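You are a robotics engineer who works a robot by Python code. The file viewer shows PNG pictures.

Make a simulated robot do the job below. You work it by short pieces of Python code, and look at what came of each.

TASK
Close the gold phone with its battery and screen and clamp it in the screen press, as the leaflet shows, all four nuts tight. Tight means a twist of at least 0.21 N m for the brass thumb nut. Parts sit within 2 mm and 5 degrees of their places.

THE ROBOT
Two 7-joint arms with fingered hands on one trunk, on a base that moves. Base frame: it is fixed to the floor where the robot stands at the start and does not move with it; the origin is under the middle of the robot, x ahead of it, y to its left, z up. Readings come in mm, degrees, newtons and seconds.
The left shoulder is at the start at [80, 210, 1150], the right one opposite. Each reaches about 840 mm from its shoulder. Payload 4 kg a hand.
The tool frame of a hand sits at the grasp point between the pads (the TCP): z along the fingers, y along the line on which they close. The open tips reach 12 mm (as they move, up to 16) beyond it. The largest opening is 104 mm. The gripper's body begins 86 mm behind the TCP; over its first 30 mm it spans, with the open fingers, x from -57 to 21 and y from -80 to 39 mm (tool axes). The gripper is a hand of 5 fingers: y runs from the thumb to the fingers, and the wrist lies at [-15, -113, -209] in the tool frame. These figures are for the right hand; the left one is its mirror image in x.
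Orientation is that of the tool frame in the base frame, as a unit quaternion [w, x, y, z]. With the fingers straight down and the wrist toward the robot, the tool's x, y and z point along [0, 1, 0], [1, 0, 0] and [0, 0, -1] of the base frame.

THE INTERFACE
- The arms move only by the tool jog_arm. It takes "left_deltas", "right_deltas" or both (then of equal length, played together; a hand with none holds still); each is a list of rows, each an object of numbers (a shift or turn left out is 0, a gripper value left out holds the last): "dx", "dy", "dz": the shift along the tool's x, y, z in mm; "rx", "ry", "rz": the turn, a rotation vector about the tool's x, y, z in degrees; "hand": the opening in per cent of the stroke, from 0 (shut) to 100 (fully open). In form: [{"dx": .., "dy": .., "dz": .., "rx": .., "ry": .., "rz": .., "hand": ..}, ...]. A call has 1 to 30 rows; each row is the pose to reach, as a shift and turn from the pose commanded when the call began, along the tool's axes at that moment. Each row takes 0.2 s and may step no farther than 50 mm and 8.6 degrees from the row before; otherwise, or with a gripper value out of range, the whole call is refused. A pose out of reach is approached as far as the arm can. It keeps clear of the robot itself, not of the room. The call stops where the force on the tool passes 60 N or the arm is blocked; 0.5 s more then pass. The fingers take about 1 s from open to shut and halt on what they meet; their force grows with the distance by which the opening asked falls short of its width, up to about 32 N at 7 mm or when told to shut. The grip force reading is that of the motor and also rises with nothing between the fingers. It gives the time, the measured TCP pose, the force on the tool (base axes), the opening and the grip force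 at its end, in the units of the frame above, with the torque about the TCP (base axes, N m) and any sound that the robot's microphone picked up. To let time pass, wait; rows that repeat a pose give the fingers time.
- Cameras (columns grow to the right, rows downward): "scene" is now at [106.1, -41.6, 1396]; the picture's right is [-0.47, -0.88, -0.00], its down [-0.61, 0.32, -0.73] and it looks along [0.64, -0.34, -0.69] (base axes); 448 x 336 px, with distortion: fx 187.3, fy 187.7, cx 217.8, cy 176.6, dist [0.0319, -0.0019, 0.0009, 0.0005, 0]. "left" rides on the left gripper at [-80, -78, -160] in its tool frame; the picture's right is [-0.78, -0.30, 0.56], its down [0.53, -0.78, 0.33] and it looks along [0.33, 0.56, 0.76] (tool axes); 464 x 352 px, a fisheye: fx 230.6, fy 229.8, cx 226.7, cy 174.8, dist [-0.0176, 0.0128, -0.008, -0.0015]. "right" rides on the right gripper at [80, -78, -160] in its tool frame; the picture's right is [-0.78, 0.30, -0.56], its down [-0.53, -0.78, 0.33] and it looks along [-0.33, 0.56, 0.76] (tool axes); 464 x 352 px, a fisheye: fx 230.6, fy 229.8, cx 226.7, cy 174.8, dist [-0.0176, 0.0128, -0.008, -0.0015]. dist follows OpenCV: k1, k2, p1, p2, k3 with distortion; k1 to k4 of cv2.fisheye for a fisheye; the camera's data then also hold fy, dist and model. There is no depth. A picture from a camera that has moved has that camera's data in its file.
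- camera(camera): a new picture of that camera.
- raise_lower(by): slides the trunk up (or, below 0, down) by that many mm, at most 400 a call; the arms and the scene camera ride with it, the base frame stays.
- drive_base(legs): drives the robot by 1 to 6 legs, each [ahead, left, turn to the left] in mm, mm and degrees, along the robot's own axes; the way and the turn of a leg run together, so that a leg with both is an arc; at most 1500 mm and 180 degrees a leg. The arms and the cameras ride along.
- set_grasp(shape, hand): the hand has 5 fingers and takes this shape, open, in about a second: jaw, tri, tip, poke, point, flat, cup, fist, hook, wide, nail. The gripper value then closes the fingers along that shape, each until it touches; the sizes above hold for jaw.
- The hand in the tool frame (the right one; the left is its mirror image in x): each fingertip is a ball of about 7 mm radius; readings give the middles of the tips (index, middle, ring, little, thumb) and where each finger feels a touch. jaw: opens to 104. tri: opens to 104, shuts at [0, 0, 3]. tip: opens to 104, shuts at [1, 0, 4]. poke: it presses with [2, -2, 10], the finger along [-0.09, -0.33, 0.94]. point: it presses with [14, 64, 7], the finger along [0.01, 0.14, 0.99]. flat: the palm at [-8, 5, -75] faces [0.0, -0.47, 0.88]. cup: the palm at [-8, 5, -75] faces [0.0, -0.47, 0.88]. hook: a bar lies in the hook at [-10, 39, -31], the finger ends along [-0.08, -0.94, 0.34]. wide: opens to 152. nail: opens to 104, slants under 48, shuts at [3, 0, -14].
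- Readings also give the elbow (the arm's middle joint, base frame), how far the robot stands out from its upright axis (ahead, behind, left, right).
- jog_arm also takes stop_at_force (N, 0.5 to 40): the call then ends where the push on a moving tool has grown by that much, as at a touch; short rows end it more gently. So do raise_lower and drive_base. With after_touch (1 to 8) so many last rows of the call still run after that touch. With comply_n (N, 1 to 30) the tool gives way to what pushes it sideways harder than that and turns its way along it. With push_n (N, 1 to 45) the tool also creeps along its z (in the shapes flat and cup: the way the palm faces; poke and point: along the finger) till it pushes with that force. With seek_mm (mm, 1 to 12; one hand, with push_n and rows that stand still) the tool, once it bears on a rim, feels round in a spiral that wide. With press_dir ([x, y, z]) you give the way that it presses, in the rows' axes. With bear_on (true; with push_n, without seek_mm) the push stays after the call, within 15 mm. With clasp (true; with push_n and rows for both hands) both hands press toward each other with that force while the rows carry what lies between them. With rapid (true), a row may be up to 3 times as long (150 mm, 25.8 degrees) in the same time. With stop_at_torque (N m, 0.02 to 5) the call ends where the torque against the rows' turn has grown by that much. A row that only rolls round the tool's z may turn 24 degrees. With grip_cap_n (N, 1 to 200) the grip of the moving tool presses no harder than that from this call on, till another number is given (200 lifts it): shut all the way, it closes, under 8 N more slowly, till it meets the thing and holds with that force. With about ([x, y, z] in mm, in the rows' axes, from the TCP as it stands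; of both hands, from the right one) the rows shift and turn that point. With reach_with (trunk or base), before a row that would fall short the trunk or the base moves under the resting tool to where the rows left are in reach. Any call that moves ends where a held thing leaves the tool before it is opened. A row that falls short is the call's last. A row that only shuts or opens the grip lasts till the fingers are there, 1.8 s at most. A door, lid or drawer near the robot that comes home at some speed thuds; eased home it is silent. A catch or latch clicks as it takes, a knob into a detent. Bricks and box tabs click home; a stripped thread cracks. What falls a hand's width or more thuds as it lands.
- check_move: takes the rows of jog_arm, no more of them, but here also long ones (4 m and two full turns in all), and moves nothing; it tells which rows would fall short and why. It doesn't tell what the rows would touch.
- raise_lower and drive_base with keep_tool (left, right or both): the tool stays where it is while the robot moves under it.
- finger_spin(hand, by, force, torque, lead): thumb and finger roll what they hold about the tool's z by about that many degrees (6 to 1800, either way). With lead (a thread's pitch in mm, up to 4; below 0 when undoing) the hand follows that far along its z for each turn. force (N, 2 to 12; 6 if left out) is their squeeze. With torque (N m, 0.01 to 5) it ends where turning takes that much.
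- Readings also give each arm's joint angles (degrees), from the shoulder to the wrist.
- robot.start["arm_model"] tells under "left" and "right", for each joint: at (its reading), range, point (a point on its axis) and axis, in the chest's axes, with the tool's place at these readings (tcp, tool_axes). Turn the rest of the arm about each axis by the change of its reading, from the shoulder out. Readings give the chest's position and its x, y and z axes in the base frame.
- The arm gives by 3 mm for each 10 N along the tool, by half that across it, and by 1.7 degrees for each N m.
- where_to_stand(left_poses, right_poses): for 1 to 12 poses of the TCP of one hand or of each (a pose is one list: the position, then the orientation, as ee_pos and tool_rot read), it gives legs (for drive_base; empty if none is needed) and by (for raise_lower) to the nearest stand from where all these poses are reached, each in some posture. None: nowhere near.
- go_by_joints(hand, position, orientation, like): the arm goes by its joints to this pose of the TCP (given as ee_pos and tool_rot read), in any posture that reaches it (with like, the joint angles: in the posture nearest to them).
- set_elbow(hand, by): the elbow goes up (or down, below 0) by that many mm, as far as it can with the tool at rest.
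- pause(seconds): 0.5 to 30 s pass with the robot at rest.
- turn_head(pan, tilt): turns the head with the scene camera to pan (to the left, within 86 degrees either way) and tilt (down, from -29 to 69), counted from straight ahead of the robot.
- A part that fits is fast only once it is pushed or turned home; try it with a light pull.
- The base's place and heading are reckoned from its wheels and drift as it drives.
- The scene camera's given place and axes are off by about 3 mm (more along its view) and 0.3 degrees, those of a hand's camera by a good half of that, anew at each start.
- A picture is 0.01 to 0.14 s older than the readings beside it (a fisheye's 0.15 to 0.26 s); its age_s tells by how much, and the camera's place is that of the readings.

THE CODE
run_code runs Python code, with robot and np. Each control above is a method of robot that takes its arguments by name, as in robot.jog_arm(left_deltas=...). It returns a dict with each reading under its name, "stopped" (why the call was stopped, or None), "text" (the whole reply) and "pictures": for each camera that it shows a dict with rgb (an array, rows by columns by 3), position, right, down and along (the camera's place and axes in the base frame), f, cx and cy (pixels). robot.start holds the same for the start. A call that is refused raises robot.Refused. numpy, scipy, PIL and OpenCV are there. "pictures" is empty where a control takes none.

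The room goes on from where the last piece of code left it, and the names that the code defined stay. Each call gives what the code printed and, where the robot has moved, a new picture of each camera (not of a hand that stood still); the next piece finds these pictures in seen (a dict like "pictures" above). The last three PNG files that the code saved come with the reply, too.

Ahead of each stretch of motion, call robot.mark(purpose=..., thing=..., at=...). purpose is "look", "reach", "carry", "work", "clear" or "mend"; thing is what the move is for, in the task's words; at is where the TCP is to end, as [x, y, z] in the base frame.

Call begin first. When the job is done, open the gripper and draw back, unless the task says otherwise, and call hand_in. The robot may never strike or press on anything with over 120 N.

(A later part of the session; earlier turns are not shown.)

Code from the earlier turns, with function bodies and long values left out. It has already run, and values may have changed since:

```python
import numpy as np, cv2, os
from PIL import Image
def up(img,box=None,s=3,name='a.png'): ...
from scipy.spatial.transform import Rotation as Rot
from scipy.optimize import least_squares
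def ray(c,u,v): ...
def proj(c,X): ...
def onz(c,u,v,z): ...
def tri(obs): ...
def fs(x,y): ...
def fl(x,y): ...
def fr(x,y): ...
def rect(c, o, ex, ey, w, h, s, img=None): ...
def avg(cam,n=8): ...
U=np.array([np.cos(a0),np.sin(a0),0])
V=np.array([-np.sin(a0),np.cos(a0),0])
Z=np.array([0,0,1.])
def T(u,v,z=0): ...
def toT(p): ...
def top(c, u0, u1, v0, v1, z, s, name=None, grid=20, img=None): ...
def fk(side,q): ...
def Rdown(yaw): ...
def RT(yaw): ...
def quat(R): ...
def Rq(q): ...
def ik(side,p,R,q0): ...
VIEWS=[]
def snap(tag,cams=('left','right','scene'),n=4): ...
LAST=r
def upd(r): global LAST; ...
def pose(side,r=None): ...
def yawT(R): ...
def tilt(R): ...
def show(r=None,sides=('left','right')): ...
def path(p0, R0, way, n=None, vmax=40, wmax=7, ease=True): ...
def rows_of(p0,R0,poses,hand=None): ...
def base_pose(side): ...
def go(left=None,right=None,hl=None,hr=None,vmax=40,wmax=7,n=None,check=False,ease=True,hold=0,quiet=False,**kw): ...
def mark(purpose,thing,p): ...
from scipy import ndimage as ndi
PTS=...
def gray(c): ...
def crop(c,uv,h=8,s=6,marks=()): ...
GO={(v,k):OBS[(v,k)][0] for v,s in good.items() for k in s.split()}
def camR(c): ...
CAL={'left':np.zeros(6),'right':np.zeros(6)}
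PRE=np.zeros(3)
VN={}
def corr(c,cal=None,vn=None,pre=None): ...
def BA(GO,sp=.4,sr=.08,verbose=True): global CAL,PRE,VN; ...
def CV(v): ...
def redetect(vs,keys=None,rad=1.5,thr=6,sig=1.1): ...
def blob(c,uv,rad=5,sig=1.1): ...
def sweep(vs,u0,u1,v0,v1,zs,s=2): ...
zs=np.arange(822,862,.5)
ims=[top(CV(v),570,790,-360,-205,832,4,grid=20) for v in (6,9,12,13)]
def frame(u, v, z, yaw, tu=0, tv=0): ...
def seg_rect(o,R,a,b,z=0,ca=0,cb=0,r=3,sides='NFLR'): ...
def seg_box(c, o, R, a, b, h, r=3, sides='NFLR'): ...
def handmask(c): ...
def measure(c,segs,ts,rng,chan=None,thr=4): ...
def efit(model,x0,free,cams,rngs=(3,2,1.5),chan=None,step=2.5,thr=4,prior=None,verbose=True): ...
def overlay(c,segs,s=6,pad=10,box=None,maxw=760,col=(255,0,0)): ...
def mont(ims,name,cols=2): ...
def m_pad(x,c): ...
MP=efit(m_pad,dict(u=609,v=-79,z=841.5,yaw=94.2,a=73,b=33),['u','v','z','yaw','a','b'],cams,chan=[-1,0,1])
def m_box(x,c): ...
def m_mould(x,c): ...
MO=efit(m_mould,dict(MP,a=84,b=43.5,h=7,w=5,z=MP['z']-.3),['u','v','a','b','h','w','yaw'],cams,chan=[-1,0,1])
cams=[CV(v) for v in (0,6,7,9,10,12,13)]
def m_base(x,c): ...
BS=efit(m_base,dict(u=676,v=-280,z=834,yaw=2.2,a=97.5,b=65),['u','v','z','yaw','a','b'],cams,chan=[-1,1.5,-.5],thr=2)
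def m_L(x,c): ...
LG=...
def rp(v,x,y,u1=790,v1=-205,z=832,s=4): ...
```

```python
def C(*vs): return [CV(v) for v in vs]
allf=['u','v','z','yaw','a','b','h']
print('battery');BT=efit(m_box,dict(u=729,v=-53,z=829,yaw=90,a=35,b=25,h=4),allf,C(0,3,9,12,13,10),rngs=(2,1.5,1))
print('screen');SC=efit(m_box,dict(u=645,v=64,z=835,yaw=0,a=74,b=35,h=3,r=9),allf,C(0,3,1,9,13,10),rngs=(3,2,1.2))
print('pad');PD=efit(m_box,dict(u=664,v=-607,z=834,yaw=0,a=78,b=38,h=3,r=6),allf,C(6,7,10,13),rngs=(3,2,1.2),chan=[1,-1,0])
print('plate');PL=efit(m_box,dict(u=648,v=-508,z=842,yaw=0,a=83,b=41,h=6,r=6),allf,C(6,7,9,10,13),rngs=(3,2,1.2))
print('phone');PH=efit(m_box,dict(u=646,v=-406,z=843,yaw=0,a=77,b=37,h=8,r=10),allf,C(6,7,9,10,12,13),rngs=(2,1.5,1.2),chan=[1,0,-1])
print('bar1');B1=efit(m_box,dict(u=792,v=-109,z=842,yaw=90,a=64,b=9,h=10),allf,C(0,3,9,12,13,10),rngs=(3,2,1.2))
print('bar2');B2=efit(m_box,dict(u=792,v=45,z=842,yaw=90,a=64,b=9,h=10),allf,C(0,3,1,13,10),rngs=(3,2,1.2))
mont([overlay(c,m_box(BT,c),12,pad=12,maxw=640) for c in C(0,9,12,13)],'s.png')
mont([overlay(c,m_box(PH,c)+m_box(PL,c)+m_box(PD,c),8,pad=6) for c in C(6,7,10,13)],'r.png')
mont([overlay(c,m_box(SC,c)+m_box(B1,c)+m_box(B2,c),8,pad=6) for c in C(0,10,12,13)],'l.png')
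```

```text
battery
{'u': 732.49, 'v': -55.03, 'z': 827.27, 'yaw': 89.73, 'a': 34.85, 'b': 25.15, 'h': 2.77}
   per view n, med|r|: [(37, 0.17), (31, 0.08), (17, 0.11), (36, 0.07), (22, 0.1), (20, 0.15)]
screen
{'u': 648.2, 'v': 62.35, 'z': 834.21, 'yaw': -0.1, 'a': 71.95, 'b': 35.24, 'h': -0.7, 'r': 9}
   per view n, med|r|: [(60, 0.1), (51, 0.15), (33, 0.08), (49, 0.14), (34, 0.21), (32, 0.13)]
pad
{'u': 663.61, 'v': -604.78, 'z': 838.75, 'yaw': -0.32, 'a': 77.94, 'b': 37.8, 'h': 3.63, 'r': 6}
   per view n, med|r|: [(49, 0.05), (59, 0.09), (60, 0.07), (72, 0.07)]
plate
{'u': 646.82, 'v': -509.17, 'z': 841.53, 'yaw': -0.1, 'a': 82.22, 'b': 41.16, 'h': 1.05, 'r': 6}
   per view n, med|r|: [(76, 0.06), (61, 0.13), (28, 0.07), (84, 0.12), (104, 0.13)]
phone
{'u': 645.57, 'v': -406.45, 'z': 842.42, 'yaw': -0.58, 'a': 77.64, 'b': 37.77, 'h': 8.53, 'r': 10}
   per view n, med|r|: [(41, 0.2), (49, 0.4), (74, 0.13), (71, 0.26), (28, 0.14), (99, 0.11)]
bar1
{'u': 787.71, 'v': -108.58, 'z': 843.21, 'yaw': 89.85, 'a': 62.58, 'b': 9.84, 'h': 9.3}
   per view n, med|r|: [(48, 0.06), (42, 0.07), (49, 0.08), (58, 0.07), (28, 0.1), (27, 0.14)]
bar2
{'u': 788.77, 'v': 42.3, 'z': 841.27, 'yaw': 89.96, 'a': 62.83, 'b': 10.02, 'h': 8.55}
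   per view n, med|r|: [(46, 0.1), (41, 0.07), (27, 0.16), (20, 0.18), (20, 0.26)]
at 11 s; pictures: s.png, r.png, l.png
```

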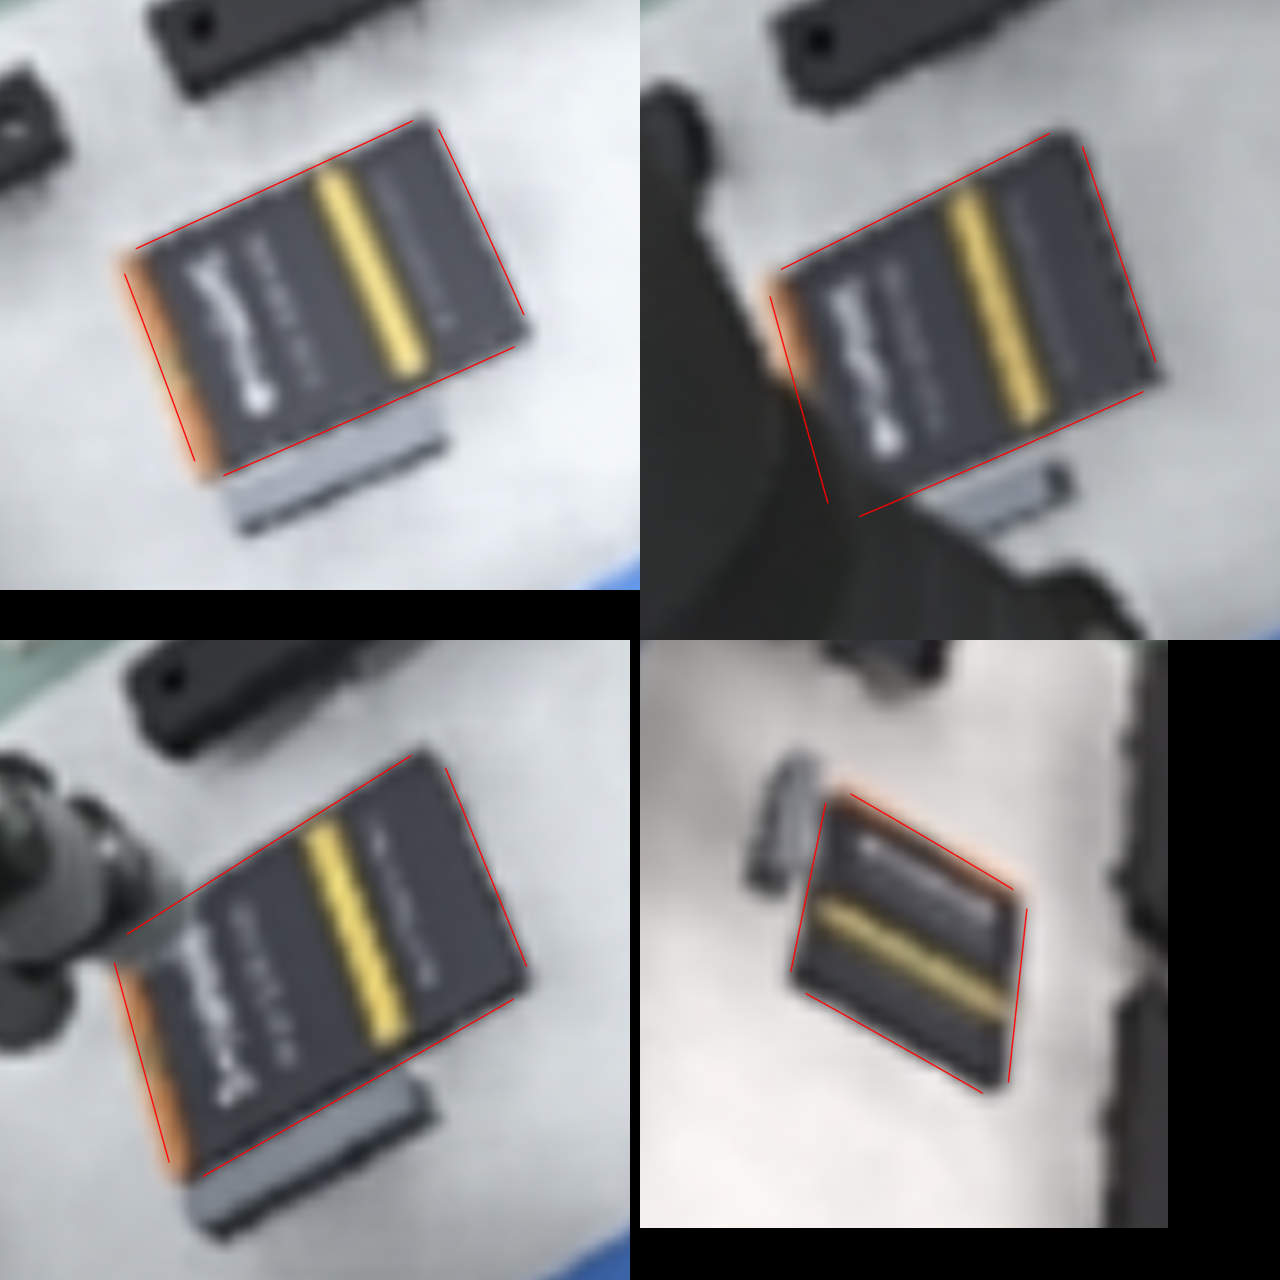

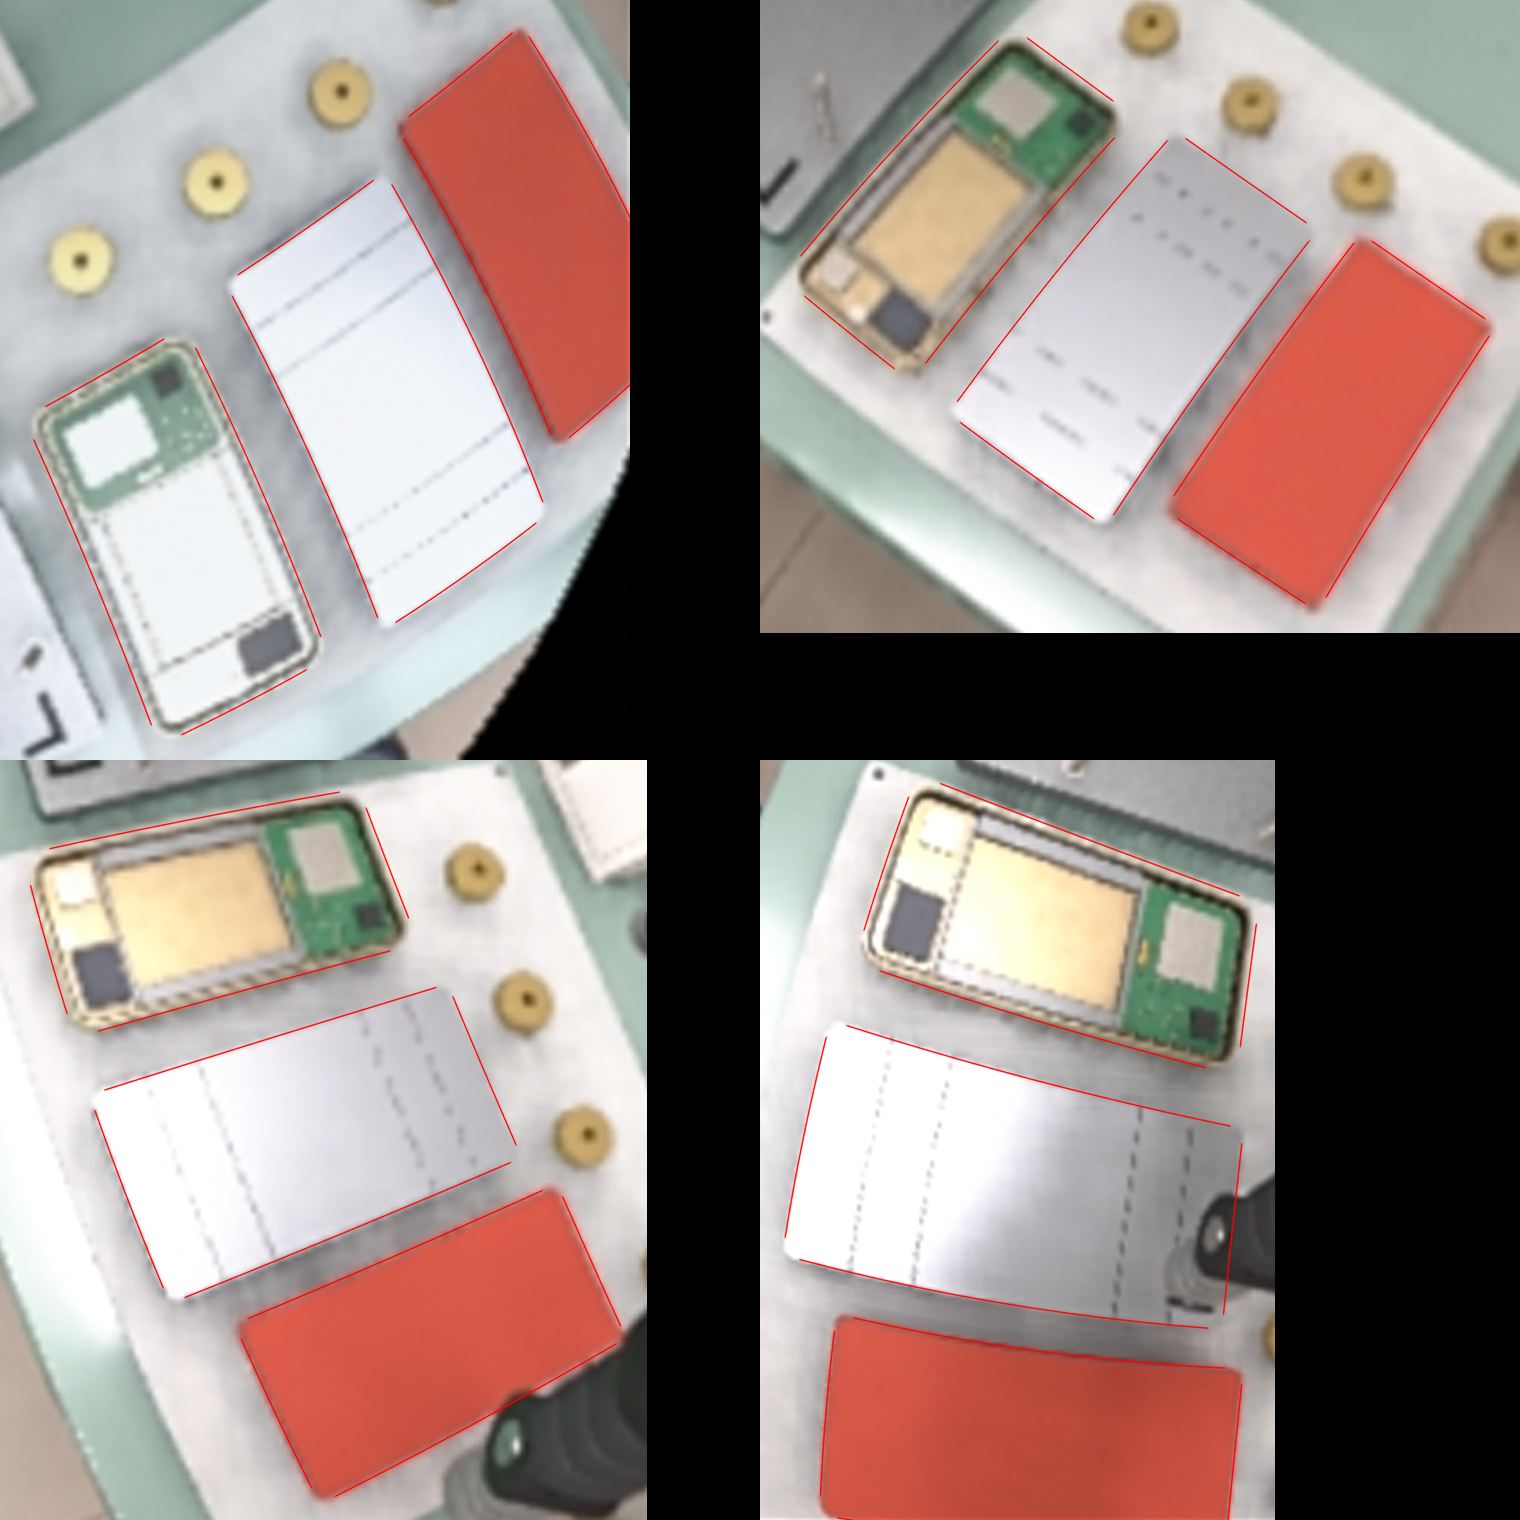

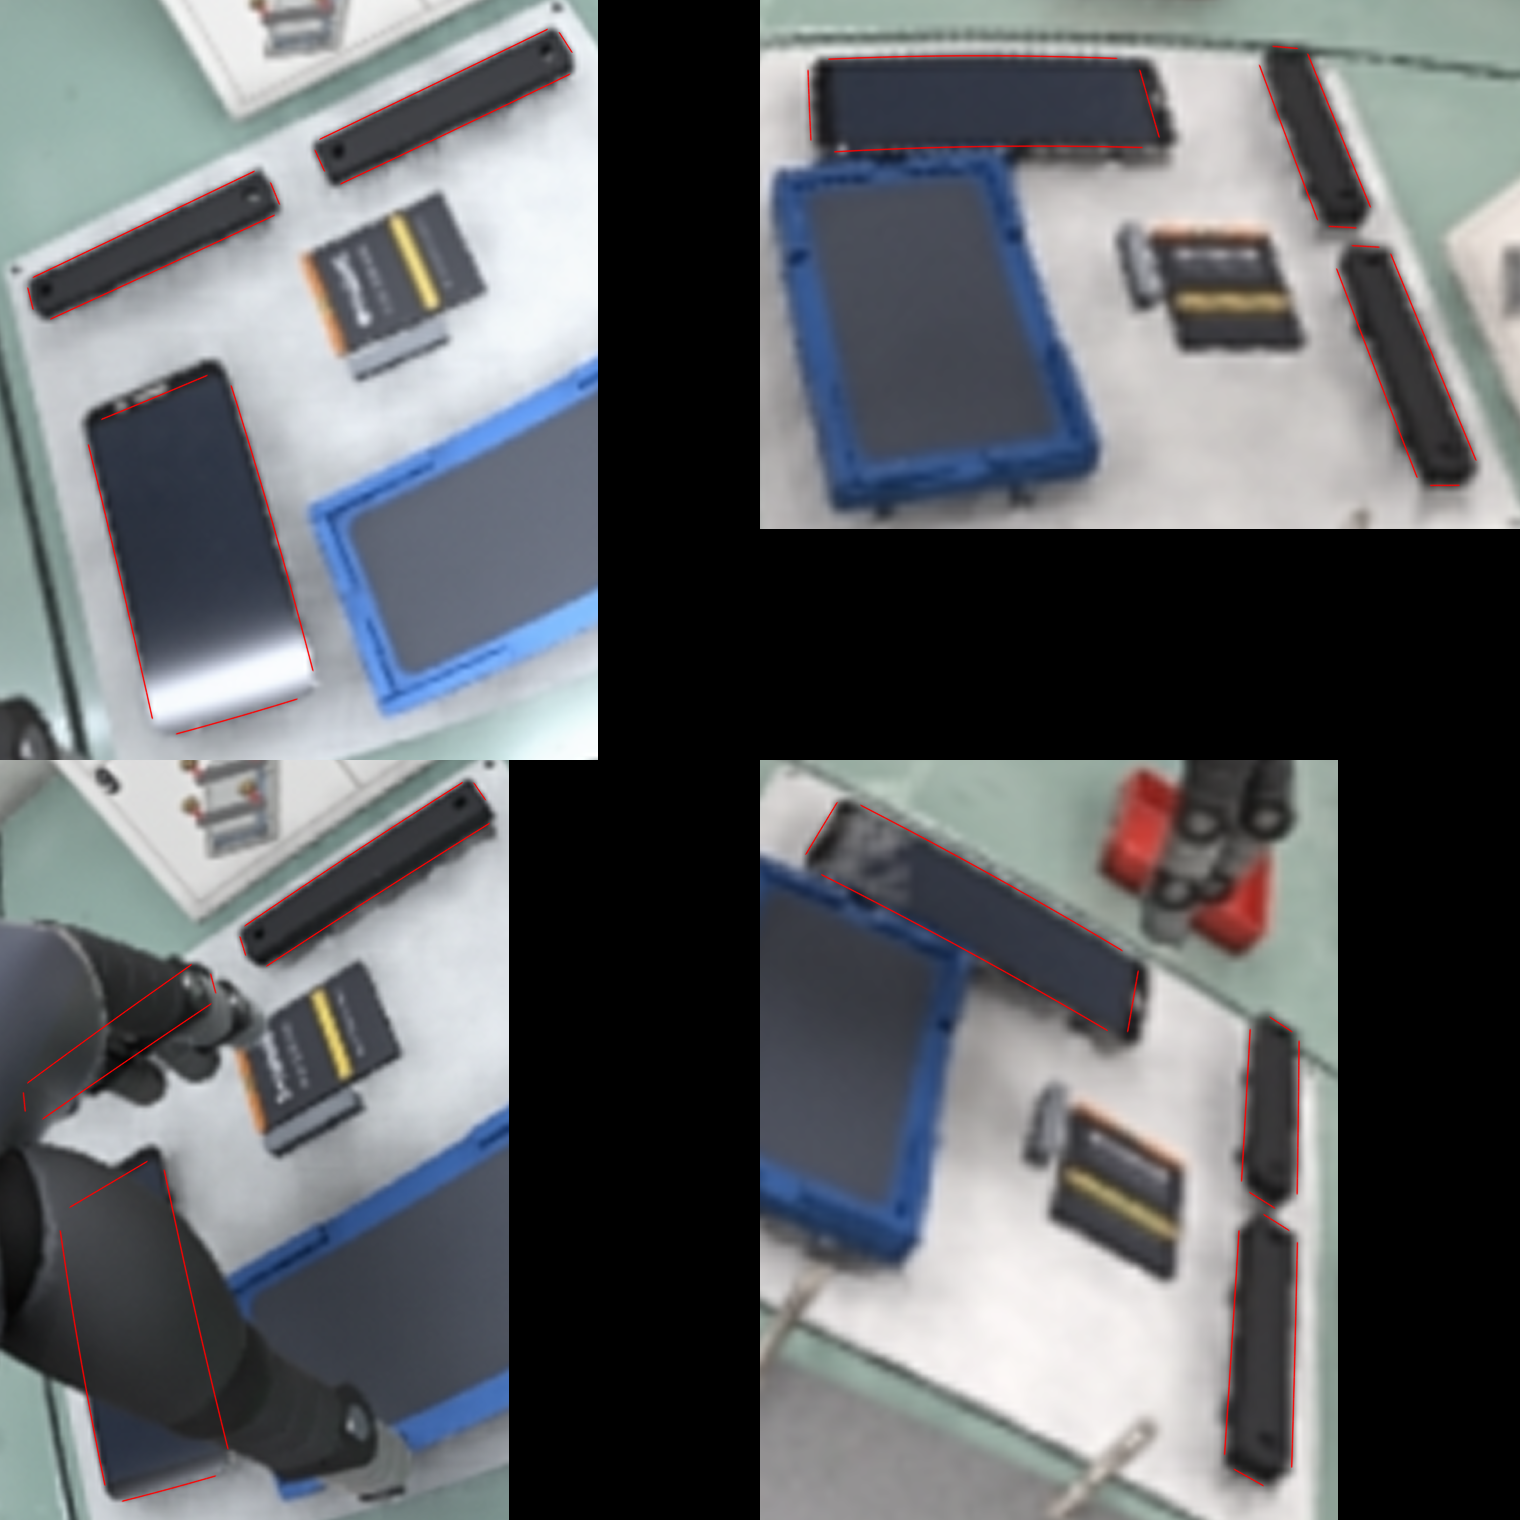

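```python
mark('reach','blue mould',T(609.3,-83,843))
r=upd(robot.set_grasp(shape='tri',hand='left')); print(r['text'])
c=robot.camera(camera='left')['pictures']['left']; up(c['rgb'],(100,100,330,330),5,'l.png')
GB=efit(m_box,dict(u=697,v=-42,z=830,yaw=90,a=21,b=4,h=5,r=1.5),allf,C(0,3,9,12,13,10),rngs=(2,1.5,1),step=1.5)
mont([overlay(c,m_box(GB,c),16,pad=10,maxw=600) for c in C(0,9,12,13)],'s.png')
```

```text
time_s: 12.2
left_ee_pos: [591.8, -182.3, 939.5]
left_tool_rot: [0.0, 0.742, 0.67, 0.0]
left_force: [0.3, -0.3, -0.2]
left_wrist_torque: [0.01, 0.01, -0.01]
left_finger_gap: 102.1
left_grasp_force: 0.1
left_shape: tri
left_fingertips: [[-9.0, 58.3, 2.1], [8.5, 58.1, 4.8], [25.2, -7.3, -52.1], [35.9, -9.7, -56.6], [-0.7, -58.8, 2.1]]
left_joint angles: [-9.4, 9.5, 6.5, 120.5, -4.8, -92.9, 4.5]
left_elbow: [264.0, -110.1, 942.3]
right_ee_pos: [576.4, -572.9, 975.9]
right_tool_rot: [0.001, 0.214, 0.977, 0.0]
right_force: [-0.6, 0.3, 0.1]
right_wrist_torque: [0.01, -0.01, 0.03]
right_finger_gap: 103.5
right_grasp_force: 0.1
right_shape: jaw
right_fingertips: [[5.9, 57.7, 3.4], [-10.4, 59.8, 4.0], [-27.7, 59.4, -0.2], [-43.2, 56.8, -18.4], [-0.5, -58.7, 1.2]]
right_joint angles: [53.1, 58.2, -64.3, 86.1, 84.1, -86.7, -51.4]
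right_elbow: [266.1, -743.0, 1078.5]
trunk travel left (down, up): [-616.0, 224.0]
robot x, y, heading: [123.6, -289.3, -9.7]
stands out: [558.0, 270.0, 284.0, 495.0]
chest position: [127.0, -296.1, 1241.4]
chest axes: [[0.9863, -0.165, -0.0022], [0.165, 0.9863, 0.0006], [0.0021, -0.001, 1.0]]
head pan, tilt: [0.1, 51.9]
{'u': 699.83, 'v': -45.37, 'z': 825.31, 'yaw': 89.83, 'a': 22.64, 'b': 7.2, 'h': -1.91, 'r': 1.5}
   per view n, med|r|: [(35, 0.16), (30, 0.1), 0, (41, 0.06), (14, 0.18), (15, 0.19)]
at 12 s; pictures: scene, l.png, s.png
```

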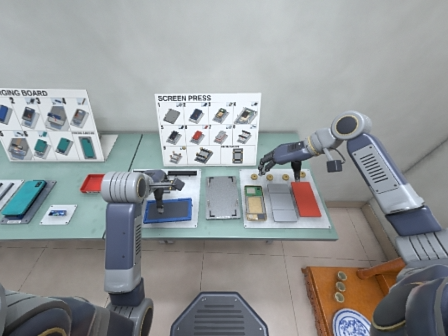

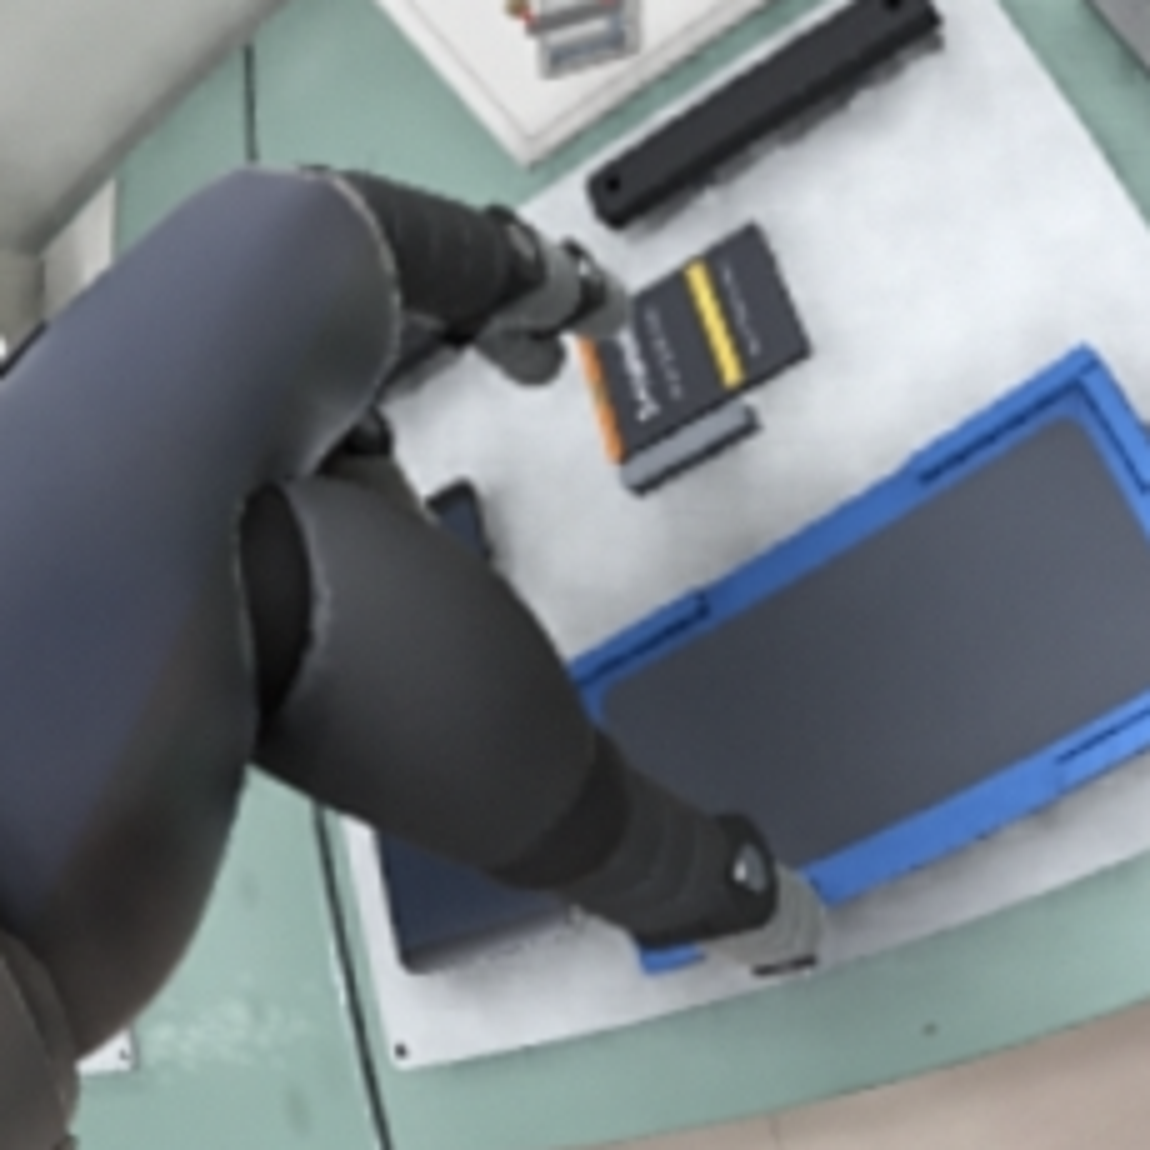

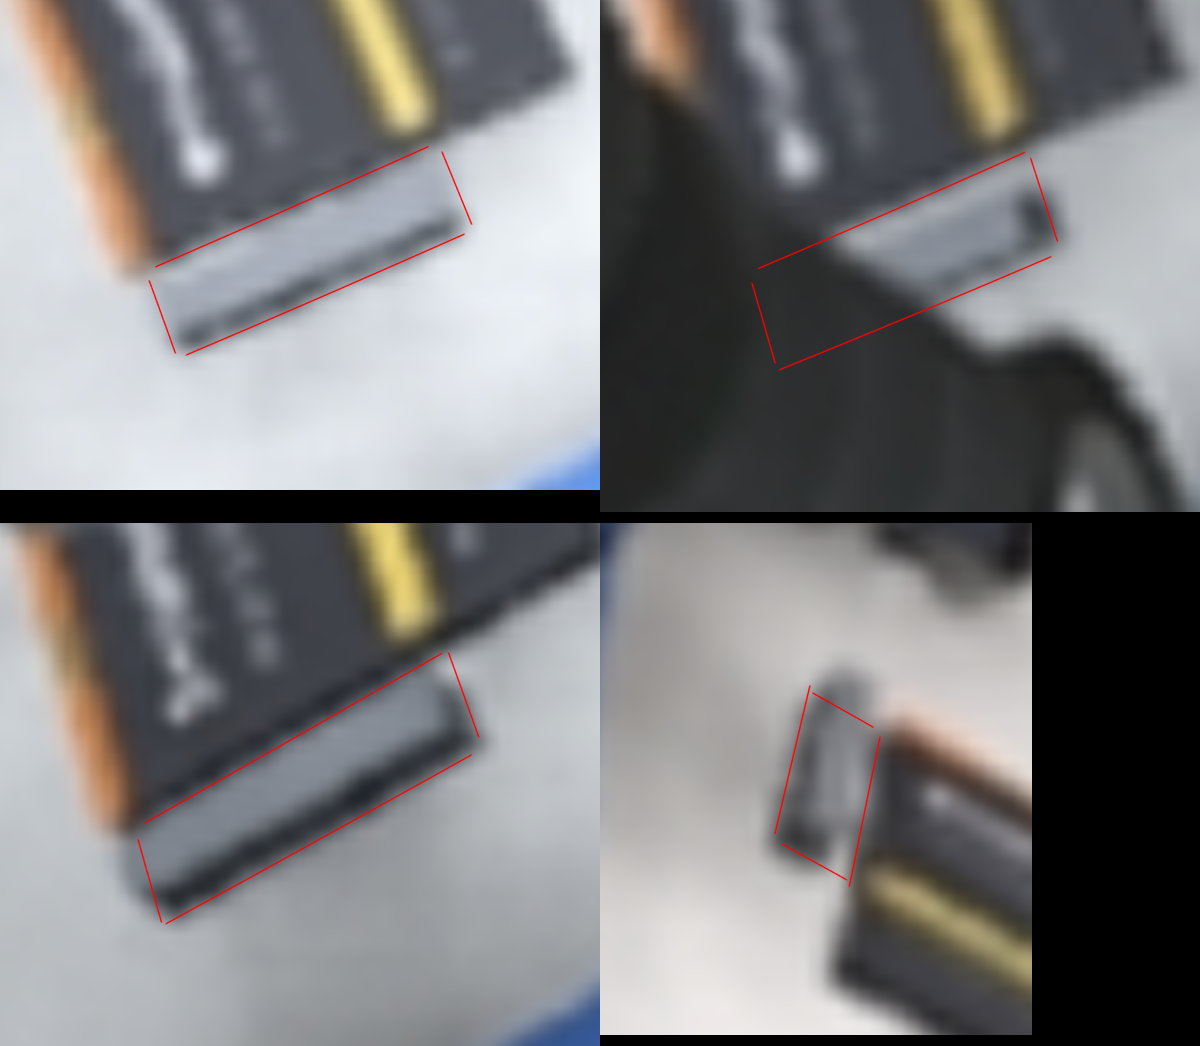

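```python
def base_pose(side): return pose(side)
go(left=[(T(609.3,-78.3,868),RT(4.3))],vmax=30)
def snap2(tag,cams=('left','right'),n=4):
    o=snap(tag,cams,n); idx={}
    for k,c in o.items():
        idx[k]=[i for i,v in enumerate(VIEWS) if v is c][0]; c['read']=dict(LAST,pictures=None); c['tool']=pose(k) if k!='scene' else None
    return idx
i4=snap2('m1',('left',)); print(i4)
Image.fromarray(redetect([i4['left']],thr=8,sig=1.4,rad=2)).save('s.png')
c=CV(i4['left'])
def tipsegs(side,r=None):
    r=r or LAST; p,R=pose(side,r); return np.array(r[side+'_fingertips'])@R.T+p
def draw_tips(c,im,box,s,side):
    for X in tipsegs(side,c['read']):
        uv=proj(c,X); rr=7/np.linalg.norm(X-c['position'])*c['f']*s
        cv2.circle(im,tuple(int(v) for v in ((uv-box[:2])*s)),int(rr),(0,255,0),1,cv2.LINE_AA)
box=np.array([130,70,400,340]); im=overlay(c,m_pad(MP,c)+m_mould(MO,c),4.5,box=box,maxw=1300); draw_tips(c,im,box,4.5,'left'); Image.fromarray(im).save('l.png')
```

```text
t 13.5 stopped None {}
  left T [610.4 -78.  868.9] yaw 4.06 tilt [-0.09, 0.07] F [ 0.   0.4 -0.5] M [0.0, 0.0, 0.02] gap 102.1 grip 0.1 q [-9.6, -1.0, 6.3, 114.3, -4.4, -76.6, 7.0]
{'left': 15}
at 14 s; pictures: scene, left, s.png, l.png
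```

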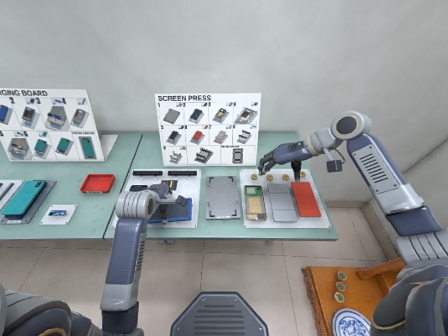

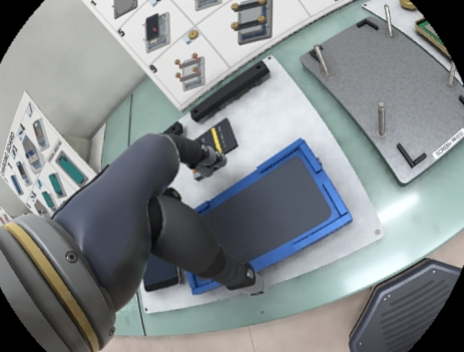

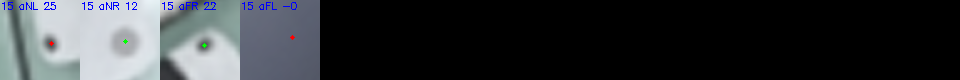

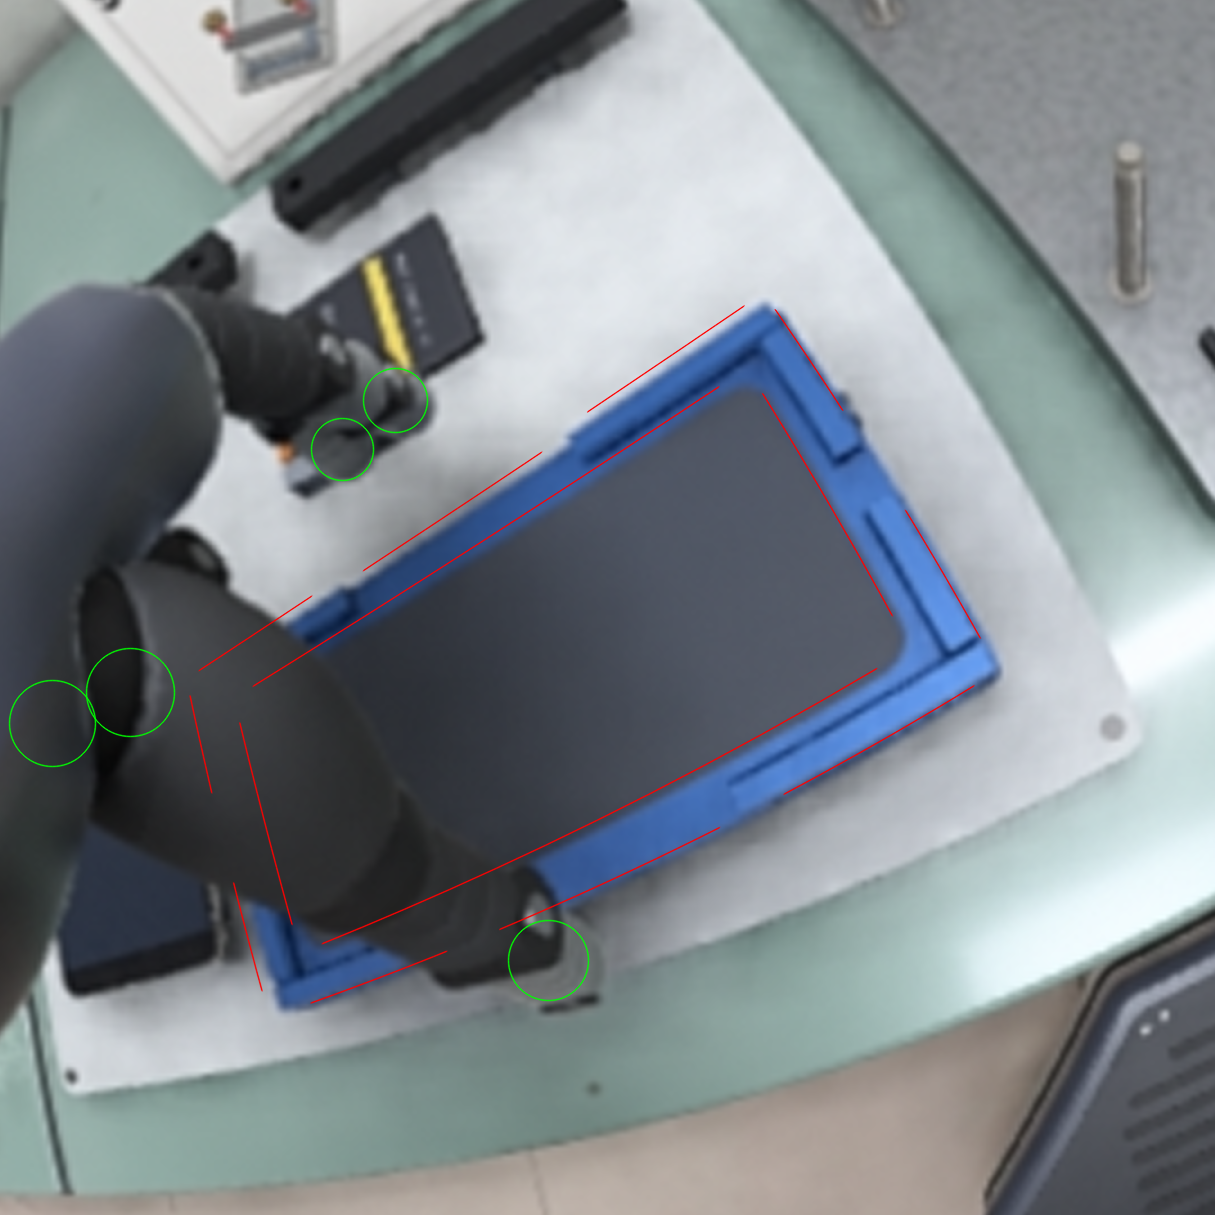

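```python
import time
def m_mat(x,c):
    o,R=frame(x['u'],x['v'],x['z'],x['yaw']); e=R.T@(c['position']-o)
    sides=''.join(s for s in 'NFLR' if not {'N':e[0]<-x['a']-15,'F':e[0]>x['a']+15,'L':e[1]>x['b']+15,'R':e[1]<-x['b']-15}[s])
    return seg_rect(o,R,x['a'],x['b'],r=10,sides=sides)
def m_shield(x,c):
    o,R=frame(x['u'],x['v'],x['z'],x['yaw']); return seg_rect(o,R,x['a'],x['b'],r=3)
SH=efit(m_shield,dict(u=698,v=-396,z=839,yaw=0,a=14,b=17),['u','v','z','yaw','a','b'],C(6,7,9,10,12,13),rngs=(2,1.5,1))
MA=efit(m_mat,dict(u=685,v=-33,z=824.5,yaw=0,a=138,b=155),['u','v','z','yaw','a','b'],C(0,3,9,10,12,13),rngs=(2,1.5,1))
MB=efit(m_mat,dict(u=685,v=-514,z=824.5,yaw=0,a=138,b=155),['u','v','z','yaw','a','b'],C(6,7,9,10,12,13),rngs=(2,1.5,1))
f6=['u','v','z','yaw','a','b']; LUM=[.3,.6,.1]
OBJ={'matA':dict(m=m_mat,x=MA,f=f6,ch=LUM),'matB':dict(m=m_mat,x=MB,f=f6,ch=LUM),
 'L':dict(m=m_L,x=LG,f=f6+['t','h'],ch=LUM,step=2),
 'mpad':dict(m=m_pad,x=MP,f=f6,ch=[-1,0,1]),'mould':dict(m=m_mould,x=MO,f=['u','v','a','b','h','w','yaw'],ch=[-1,0,1]),
 'bat':dict(m=m_box,x=BT,f=allf,ch=LUM),'pad':dict(m=m_box,x=PD,f=allf,ch=[1,-1,0]),
 'bar1':dict(m=m_box,x=B1,f=allf,ch=LUM),'bar2':dict(m=m_box,x=B2,f=allf,ch=LUM),'shield':dict(m=m_shield,x=SH,f=f6,ch=LUM,step=2.5)}
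for o in OBJ.values(): o['v0']=0;o['v1']=10**6
PV1={}   # last view in which a point is valid
MEAS={}
def remeasure(vs,rng,names=None):
    for v in vs:
        c=CV(v)
        for n,o in OBJ.items():
            if names and n not in names: continue
            MEAS.pop((v,n),None)
            if not(o['v0']<=v<=o['v1']) or v in o.get('skip',()): continue
            segs=o['m'](o['x'],c)
            if not segs: continue
            ts=[(lambda k:(np.arange(k)+.5)/k)(min(60,max(2,int(np.linalg.norm(proj(c,s[0])-proj(c,s[1]))/o.get('step',4))))) for s in segs]
            m=measure(c,segs,ts,rng,o['ch'],o.get('thr',6))
            if len(m)>=6: MEAS[(v,n)]=(m,dict(position=c['position'].copy()))
SP,SR=.6,.1
def JBA(vs,iters=3,glob=True,verbose=True):
    global PRE
    names=[n for n in OBJ if any((v,n) in MEAS for v in vs)] if glob else []
    ks=sorted({k for v,k in GO if v in vs}) if glob else []
    idx={};N=0
    def add(key,n):
        nonlocal N; idx[key]=np.arange(N,N+n); N+=n
    if glob: add('left',6);add('right',6);add('pre',3)
    for v in vs: add(v,6); VN.setdefault(v,np.zeros(6))
    for n in names: add(('o',n),len(OBJ[n]['f']))
    for k in ks: add(('p',k),3)
    for it in range(iters):
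        H=np.zeros((N,N));g=np.zeros(N); stat={}
        def acc(ii,J,r,w):
            H[np.ix_(ii,ii)]+=J.T@(J*w[:,None]); g[ii]+=J.T@(r*w)
        for v in vs:
            raw=VIEWS[v]; cam=raw['cam']; c0=corr(raw,CAL[cam],VN[v],PRE); e=1e-3; I=np.eye(6)*e
            cs=[corr(raw,CAL[cam],VN[v]+I[i],PRE) for i in range(6)]; ci=list(idx[v])
            if glob:
                cs+=[corr(raw,CAL[cam]+I[i],VN[v],PRE) for i in range(6)]; ci+=list(idx[cam])
                if raw['tag'] in('start','up'): cs+=[corr(raw,CAL[cam],VN[v],PRE+I[i,:3]) for i in range(3)]; ci+=list(idx['pre'])
            for n,o in OBJ.items():
                if (v,n) not in MEAS: continue
                m,cp=MEAS[(v,n)]; i=m[:,0].astype(int)
                def XX(x):
                    sg=np.array([s[:2] for s in o['m'](x,cp)]); return sg[i,0]+m[:,1:2]*(sg[i,1]-sg[i,0])
                rr=lambda c,X:((proj(c,X)-m[:,2:4])*m[:,4:6]).sum(1)
                try:
                    X=XX(o['x']); r=rr(c0,X); J=[(rr(c,X)-r)/e for c in cs]; ii=list(ci)
                    if glob: J+=[(rr(c0,XX(dict(o['x'],**{k:o['x'][k]+e})))-r)/e for k in o['f']]; ii+=list(idx[('o',n)])
                except IndexError: continue
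                J=np.array(J).T; J[np.abs(J)>200]=0
                acc(ii,J,r,1/(1+(r/.3)**2)/.45**2); stat.setdefault(v,[]).append(r)
            for (vv,k),uv in GO.items():
                if vv!=v: continue
                r=proj(c0,PTS[k])-uv; J=[(proj(c,PTS[k])-uv-r)/e for c in cs]; ii=list(ci)
                if glob: J+=[(proj(c0,PTS[k]+I[i,:3])-uv-r)/e for i in range(3)]; ii+=list(idx[('p',k)])
                acc(ii,np.array(J).T,r,np.ones(2)/(1+(r@r)/.6**2)/.2**2)
            acc(list(idx[v]),np.eye(6),VN[v],1/np.r_[[SP]*3,[SR]*3]**2)
        if glob:
            for s in CAL: acc(list(idx[s]),np.eye(6),CAL[s],1/np.r_[[1.8]*3,[.2]*3]**2)
            for n in names: H[idx[('o',n)],idx[('o',n)]]+=.05
            for k in ks: H[idx[('p',k)],idx[('p',k)]]+=.01
            H[idx['pre'],idx['pre']]+=1e-3
        d=-np.linalg.solve(H,g)
        for v in vs: VN[v]=VN[v]+d[idx[v]]
        if glob:
            for s in CAL: CAL[s]=CAL[s]+d[idx[s]]
            PRE=PRE+d[idx['pre']]
            for n in names:
                for k,dd in zip(OBJ[n]['f'],d[idx[('o',n)]]): OBJ[n]['x'][k]+=float(dd)
            for k in ks: PTS[k]=PTS[k]+d[idx[('p',k)]]
    if verbose:
        sd=np.sqrt(np.diag(np.linalg.inv(H)))
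        if glob:
            for s in CAL: print(s,np.round(CAL[s],2).tolist(),np.round(sd[idx[s]],2).tolist())
        for v in (vs if verbose is True else vs[-verbose:]):
            r=np.concatenate(stat.get(v,[np.zeros(1)])); print(v,VIEWS[v]['cam'],VIEWS[v]['tag'],'dT',np.round(toT(VN[v][:3]),2).tolist(),np.round(VN[v][3:],2).tolist(),'sd',np.round(sd[idx[v]],2).tolist()[:3],len(r),round(float(np.median(abs(r))),2))
        for n in names: print(n,{k:round(x,2) for k,x in OBJ[n]['x'].items()})
GO[(15,'aNL')]=blob(CV(15),proj(CV(15),PTS['aNL']),4,1.3)[0]
HV=[i for i,c in enumerate(VIEWS) if c['cam']!='scene']
t=time.time()
remeasure([15],3); JBA([15],glob=False)
remeasure(HV,1.5); JBA(HV,verbose=False); remeasure(HV,1.2); JBA(HV); print(time.time()-t)
```

```text
{'u': 696.69, 'v': -397.12, 'z': 838.38, 'yaw': -0.33, 'a': 13.25, 'b': 16.26}
   per view n, med|r|: [(16, 0.14), (10, 0.07), (18, 0.04), (14, 0.1), (10, 0.06), (21, 0.13)]
{'u': 685.72, 'v': -33.29, 'z': 824.03, 'yaw': -0.08, 'a': 138.0, 'b': 155.31}
   per view n, med|r|: [(196, 0.09), (164, 0.07), (113, 0.09), (35, 0.1), (190, 0.09), (81, 0.16)]
{'u': 684.58, 'v': -514.23, 'z': 824.74, 'yaw': -0.07, 'a': 137.78, 'b': 155.43}
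   per view n, med|r|: [(127, 0.08), (94, 0.08), (37, 0.04), (92, 0.09), (11, 0.16), (151, 0.11)]
15 left m1 dT [0.68, 0.53, 2.35] [0.06, 0.05, -0.1] sd [0.17, 0.19, 0.21] 358 0.22
left [1.15, -0.89, 1.12, -0.21, 0.09, -0.01] [0.77, 0.75, 0.62, 0.07, 0.08, 0.09]
right [3.01, -0.06, -1.66, -0.04, 0.2, -0.07] [0.78, 0.73, 0.77, 0.08, 0.07, 0.09]
0 left start dT [0.51, -0.13, -0.8] [0.05, 0.02, -0.0] sd [0.49, 0.5, 0.36] 330 0.09
1 right start dT [0.04, -0.12, 0.2] [0.01, -0.06, -0.07] sd [0.5, 0.53, 0.51] 170 0.11
3 left up dT [-0.19, 0.09, 0.04] [-0.01, 0.02, 0.04] sd [0.51, 0.51, 0.41] 283 0.08
4 right up dT [-0.37, 0.16, 0.16] [0.04, 0.06, 0.08] sd [0.51, 0.54, 0.5] 189 0.1
6 left stand dT [-0.01, -0.24, -0.73] [-0.07, 0.01, -0.04] sd [0.52, 0.49, 0.43] 236 0.07
7 right stand dT [0.01, -0.28, 0.37] [0.04, -0.02, -0.03] sd [0.54, 0.54, 0.51] 137 0.07
9 left mid dT [0.06, -0.03, -0.03] [0.03, -0.0, 0.01] sd [0.43, 0.39, 0.32] 280 0.08
10 right mid dT [0.04, 0.22, 0.22] [-0.08, -0.08, 0.01] sd [0.46, 0.45, 0.42] 256 0.08
12 left hover dT [-0.54, -0.06, -0.38] [-0.08, -0.03, 0.08] sd [0.38, 0.37, 0.33] 348 0.07
13 right hover dT [0.18, 0.1, -0.62] [-0.04, -0.03, 0.0] sd [0.51, 0.5, 0.42] 336 0.11
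15 left m1 dT [0.27, 0.31, 1.77] [0.08, 0.03, -0.08] sd [0.39, 0.37, 0.37] 349 0.09
matA {'u': 685.77, 'v': -32.83, 'z': 824.65, 'yaw': -0.06, 'a': 137.9, 'b': 155.23}
matB {'u': 685.03, 'v': -514.25, 'z': 824.57, 'yaw': -0.05, 'a': 138.04, 'b': 155.67}
L {'u': 676.87, 'v': -279.47, 'z': 833.59, 'yaw': 2.42, 'a': 87.19, 'b': 46.02, 't': 3.45, 'h': 5.22}
mpad {'u': 609.42, 'v': -77.98, 'z': 841.45, 'yaw': 94.2, 'a': 73.74, 'b': 33.8}
mould {'u': 609.41, 'v': -77.83, 'z': 841.27, 'yaw': 94.33, 'a': 85.61, 'b': 44.83, 'h': 2.42, 'w': 3.07}
bat {'u': 732.44, 'v': -56.3, 'z': 828.66, 'yaw': 89.81, 'a': 32.99, 'b': 24.73, 'h': 4.19}
pad {'u': 664.0, 'v': -604.9, 'z': 838.51, 'yaw': -0.3, 'a': 78.07, 'b': 37.92, 'h': 3.3, 'r': 6}
bar1 {'u': 788.34, 'v': -107.99, 'z': 843.14, 'yaw': 89.87, 'a': 62.63, 'b': 9.67, 'h': 9.85}
bar2 {'u': 788.65, 'v': 42.34, 'z': 842.71, 'yaw': 89.96, 'a': 62.44, 'b': 9.61, 'h': 9.62}
shield {'u': 697.11, 'v': -397.03, 'z': 838.46, 'yaw': -0.42, 'a': 13.29, 'b': 16.31}
3.0164756774902344
at 14 s; pictures: none, as the robot has not moved
```

```python
r=robot.camera(camera='left'); c=r['pictures']['left']; print(r['text'],c['age_s'],c['position'],VIEWS[15]['position'],VIEWS[15]['age_s'])
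i5=snap2('m1b',('left',)); v=i5['left']
remeasure([v],3); JBA([v],glob=False,verbose=False);remeasure([v],1.2); JBA([v],glob=False)
remeasure([15],1.2); JBA([15],glob=False)
print(np.abs(VIEWS[v]['rgb'].astype(float)-VIEWS[15]['rgb']).mean())
print(LAST['text'])
```

```text
taken 0.161 [ 503.3 -251.5 1028.4] [ 503.3 -251.5 1028.4] 0.161
16 left m1b dT [0.3, 0.32, 1.75] [0.07, 0.03, -0.07] sd [0.14, 0.18, 0.18] 355 0.09
15 left m1 dT [0.27, 0.32, 1.77] [0.08, 0.03, -0.08] sd [0.13, 0.17, 0.17] 350 0.09
1.3305373236677116
time_s: 13.5
left_ee_pos: [588.7, -179.2, 868.9]
left_tool_rot: [-0.001, 0.741, 0.672, 0.0]
left_force: [0.1, 0.4, -0.5]
left_wrist_torque: [0.0, 0.0, 0.02]
left_finger_gap: 102.1
left_grasp_force: 0.1
left_shape: tri
left_fingertips: [[-9.0, 58.3, 2.1], [8.5, 58.1, 4.8], [24.4, -6.6, -55.0], [35.6, -8.6, -62.5], [0.5, -59.9, 2.2]]
left_joint angles: [-9.6, -1.0, 6.3, 114.3, -4.4, -76.6, 7.0]
left_elbow: [212.9, -91.2, 940.2]
right_ee_pos: [576.4, -572.9, 975.9]
right_tool_rot: [0.001, 0.214, 0.977, 0.0]
right_force: [1.0, -0.4, 0.3]
right_wrist_torque: [-0.03, 0.01, 0.03]
right_finger_gap: 103.5
right_grasp_force: 0.1
right_shape: jaw
right_fingertips: [[5.9, 57.7, 3.4], [-10.4, 59.8, 4.0], [-27.7, 59.4, -0.2], [-43.2, 56.8, -18.4], [-0.5, -58.7, 1.2]]
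right_joint angles: [53.1, 58.2, -64.3, 86.1, 84.1, -86.6, -51.4]
right_elbow: [266.1, -743.0, 1078.5]
left joints allow a turn about the tool's z of: [220.0, -200.0]
trunk travel left (down, up): [-616.0, 224.0]
robot x, y, heading: [123.6, -289.3, -9.7]
stands out: [558.0, 270.0, 284.0, 495.0]
chest position: [126.9, -296.0, 1241.4]
chest axes: [[0.9863, -0.165, -0.0021], [0.165, 0.9863, 0.0006], [0.002, -0.0009, 1.0]]
head pan, tilt: [0.1, 51.9]
at 14 s; pictures: none, as the robot has not moved
```

```python
upd(robot.pause(seconds=0.5)); show(sides=('left',))
i5=snap2('m1c',('left',)); v=i5['left']; print(VIEWS[v]['age_s'],VIEWS[v]['position'])
remeasure([v],3); JBA([v],glob=False,verbose=False);remeasure([v],1.2); JBA([v],glob=False)
```

```text
t 14.0 stopped None {}
  left T [610.4 -78.5 868.6] yaw 4.14 tilt [-0.09, 0.07] F [-0.  -0.4 -0.1] M [-0.01, 0.01, 0.01] gap 102.1 grip 0.0 q [-9.6, -1.0, 6.2, 114.2, -4.5, -76.5, 7.2]
0.17 [ 503.2 -252.3 1027.8]
17 left m1c dT [0.23, 0.67, 0.03] [-0.01, 0.09, -0.09] sd [0.13, 0.19, 0.17] 361 0.1
at 14 s; pictures: scene
```

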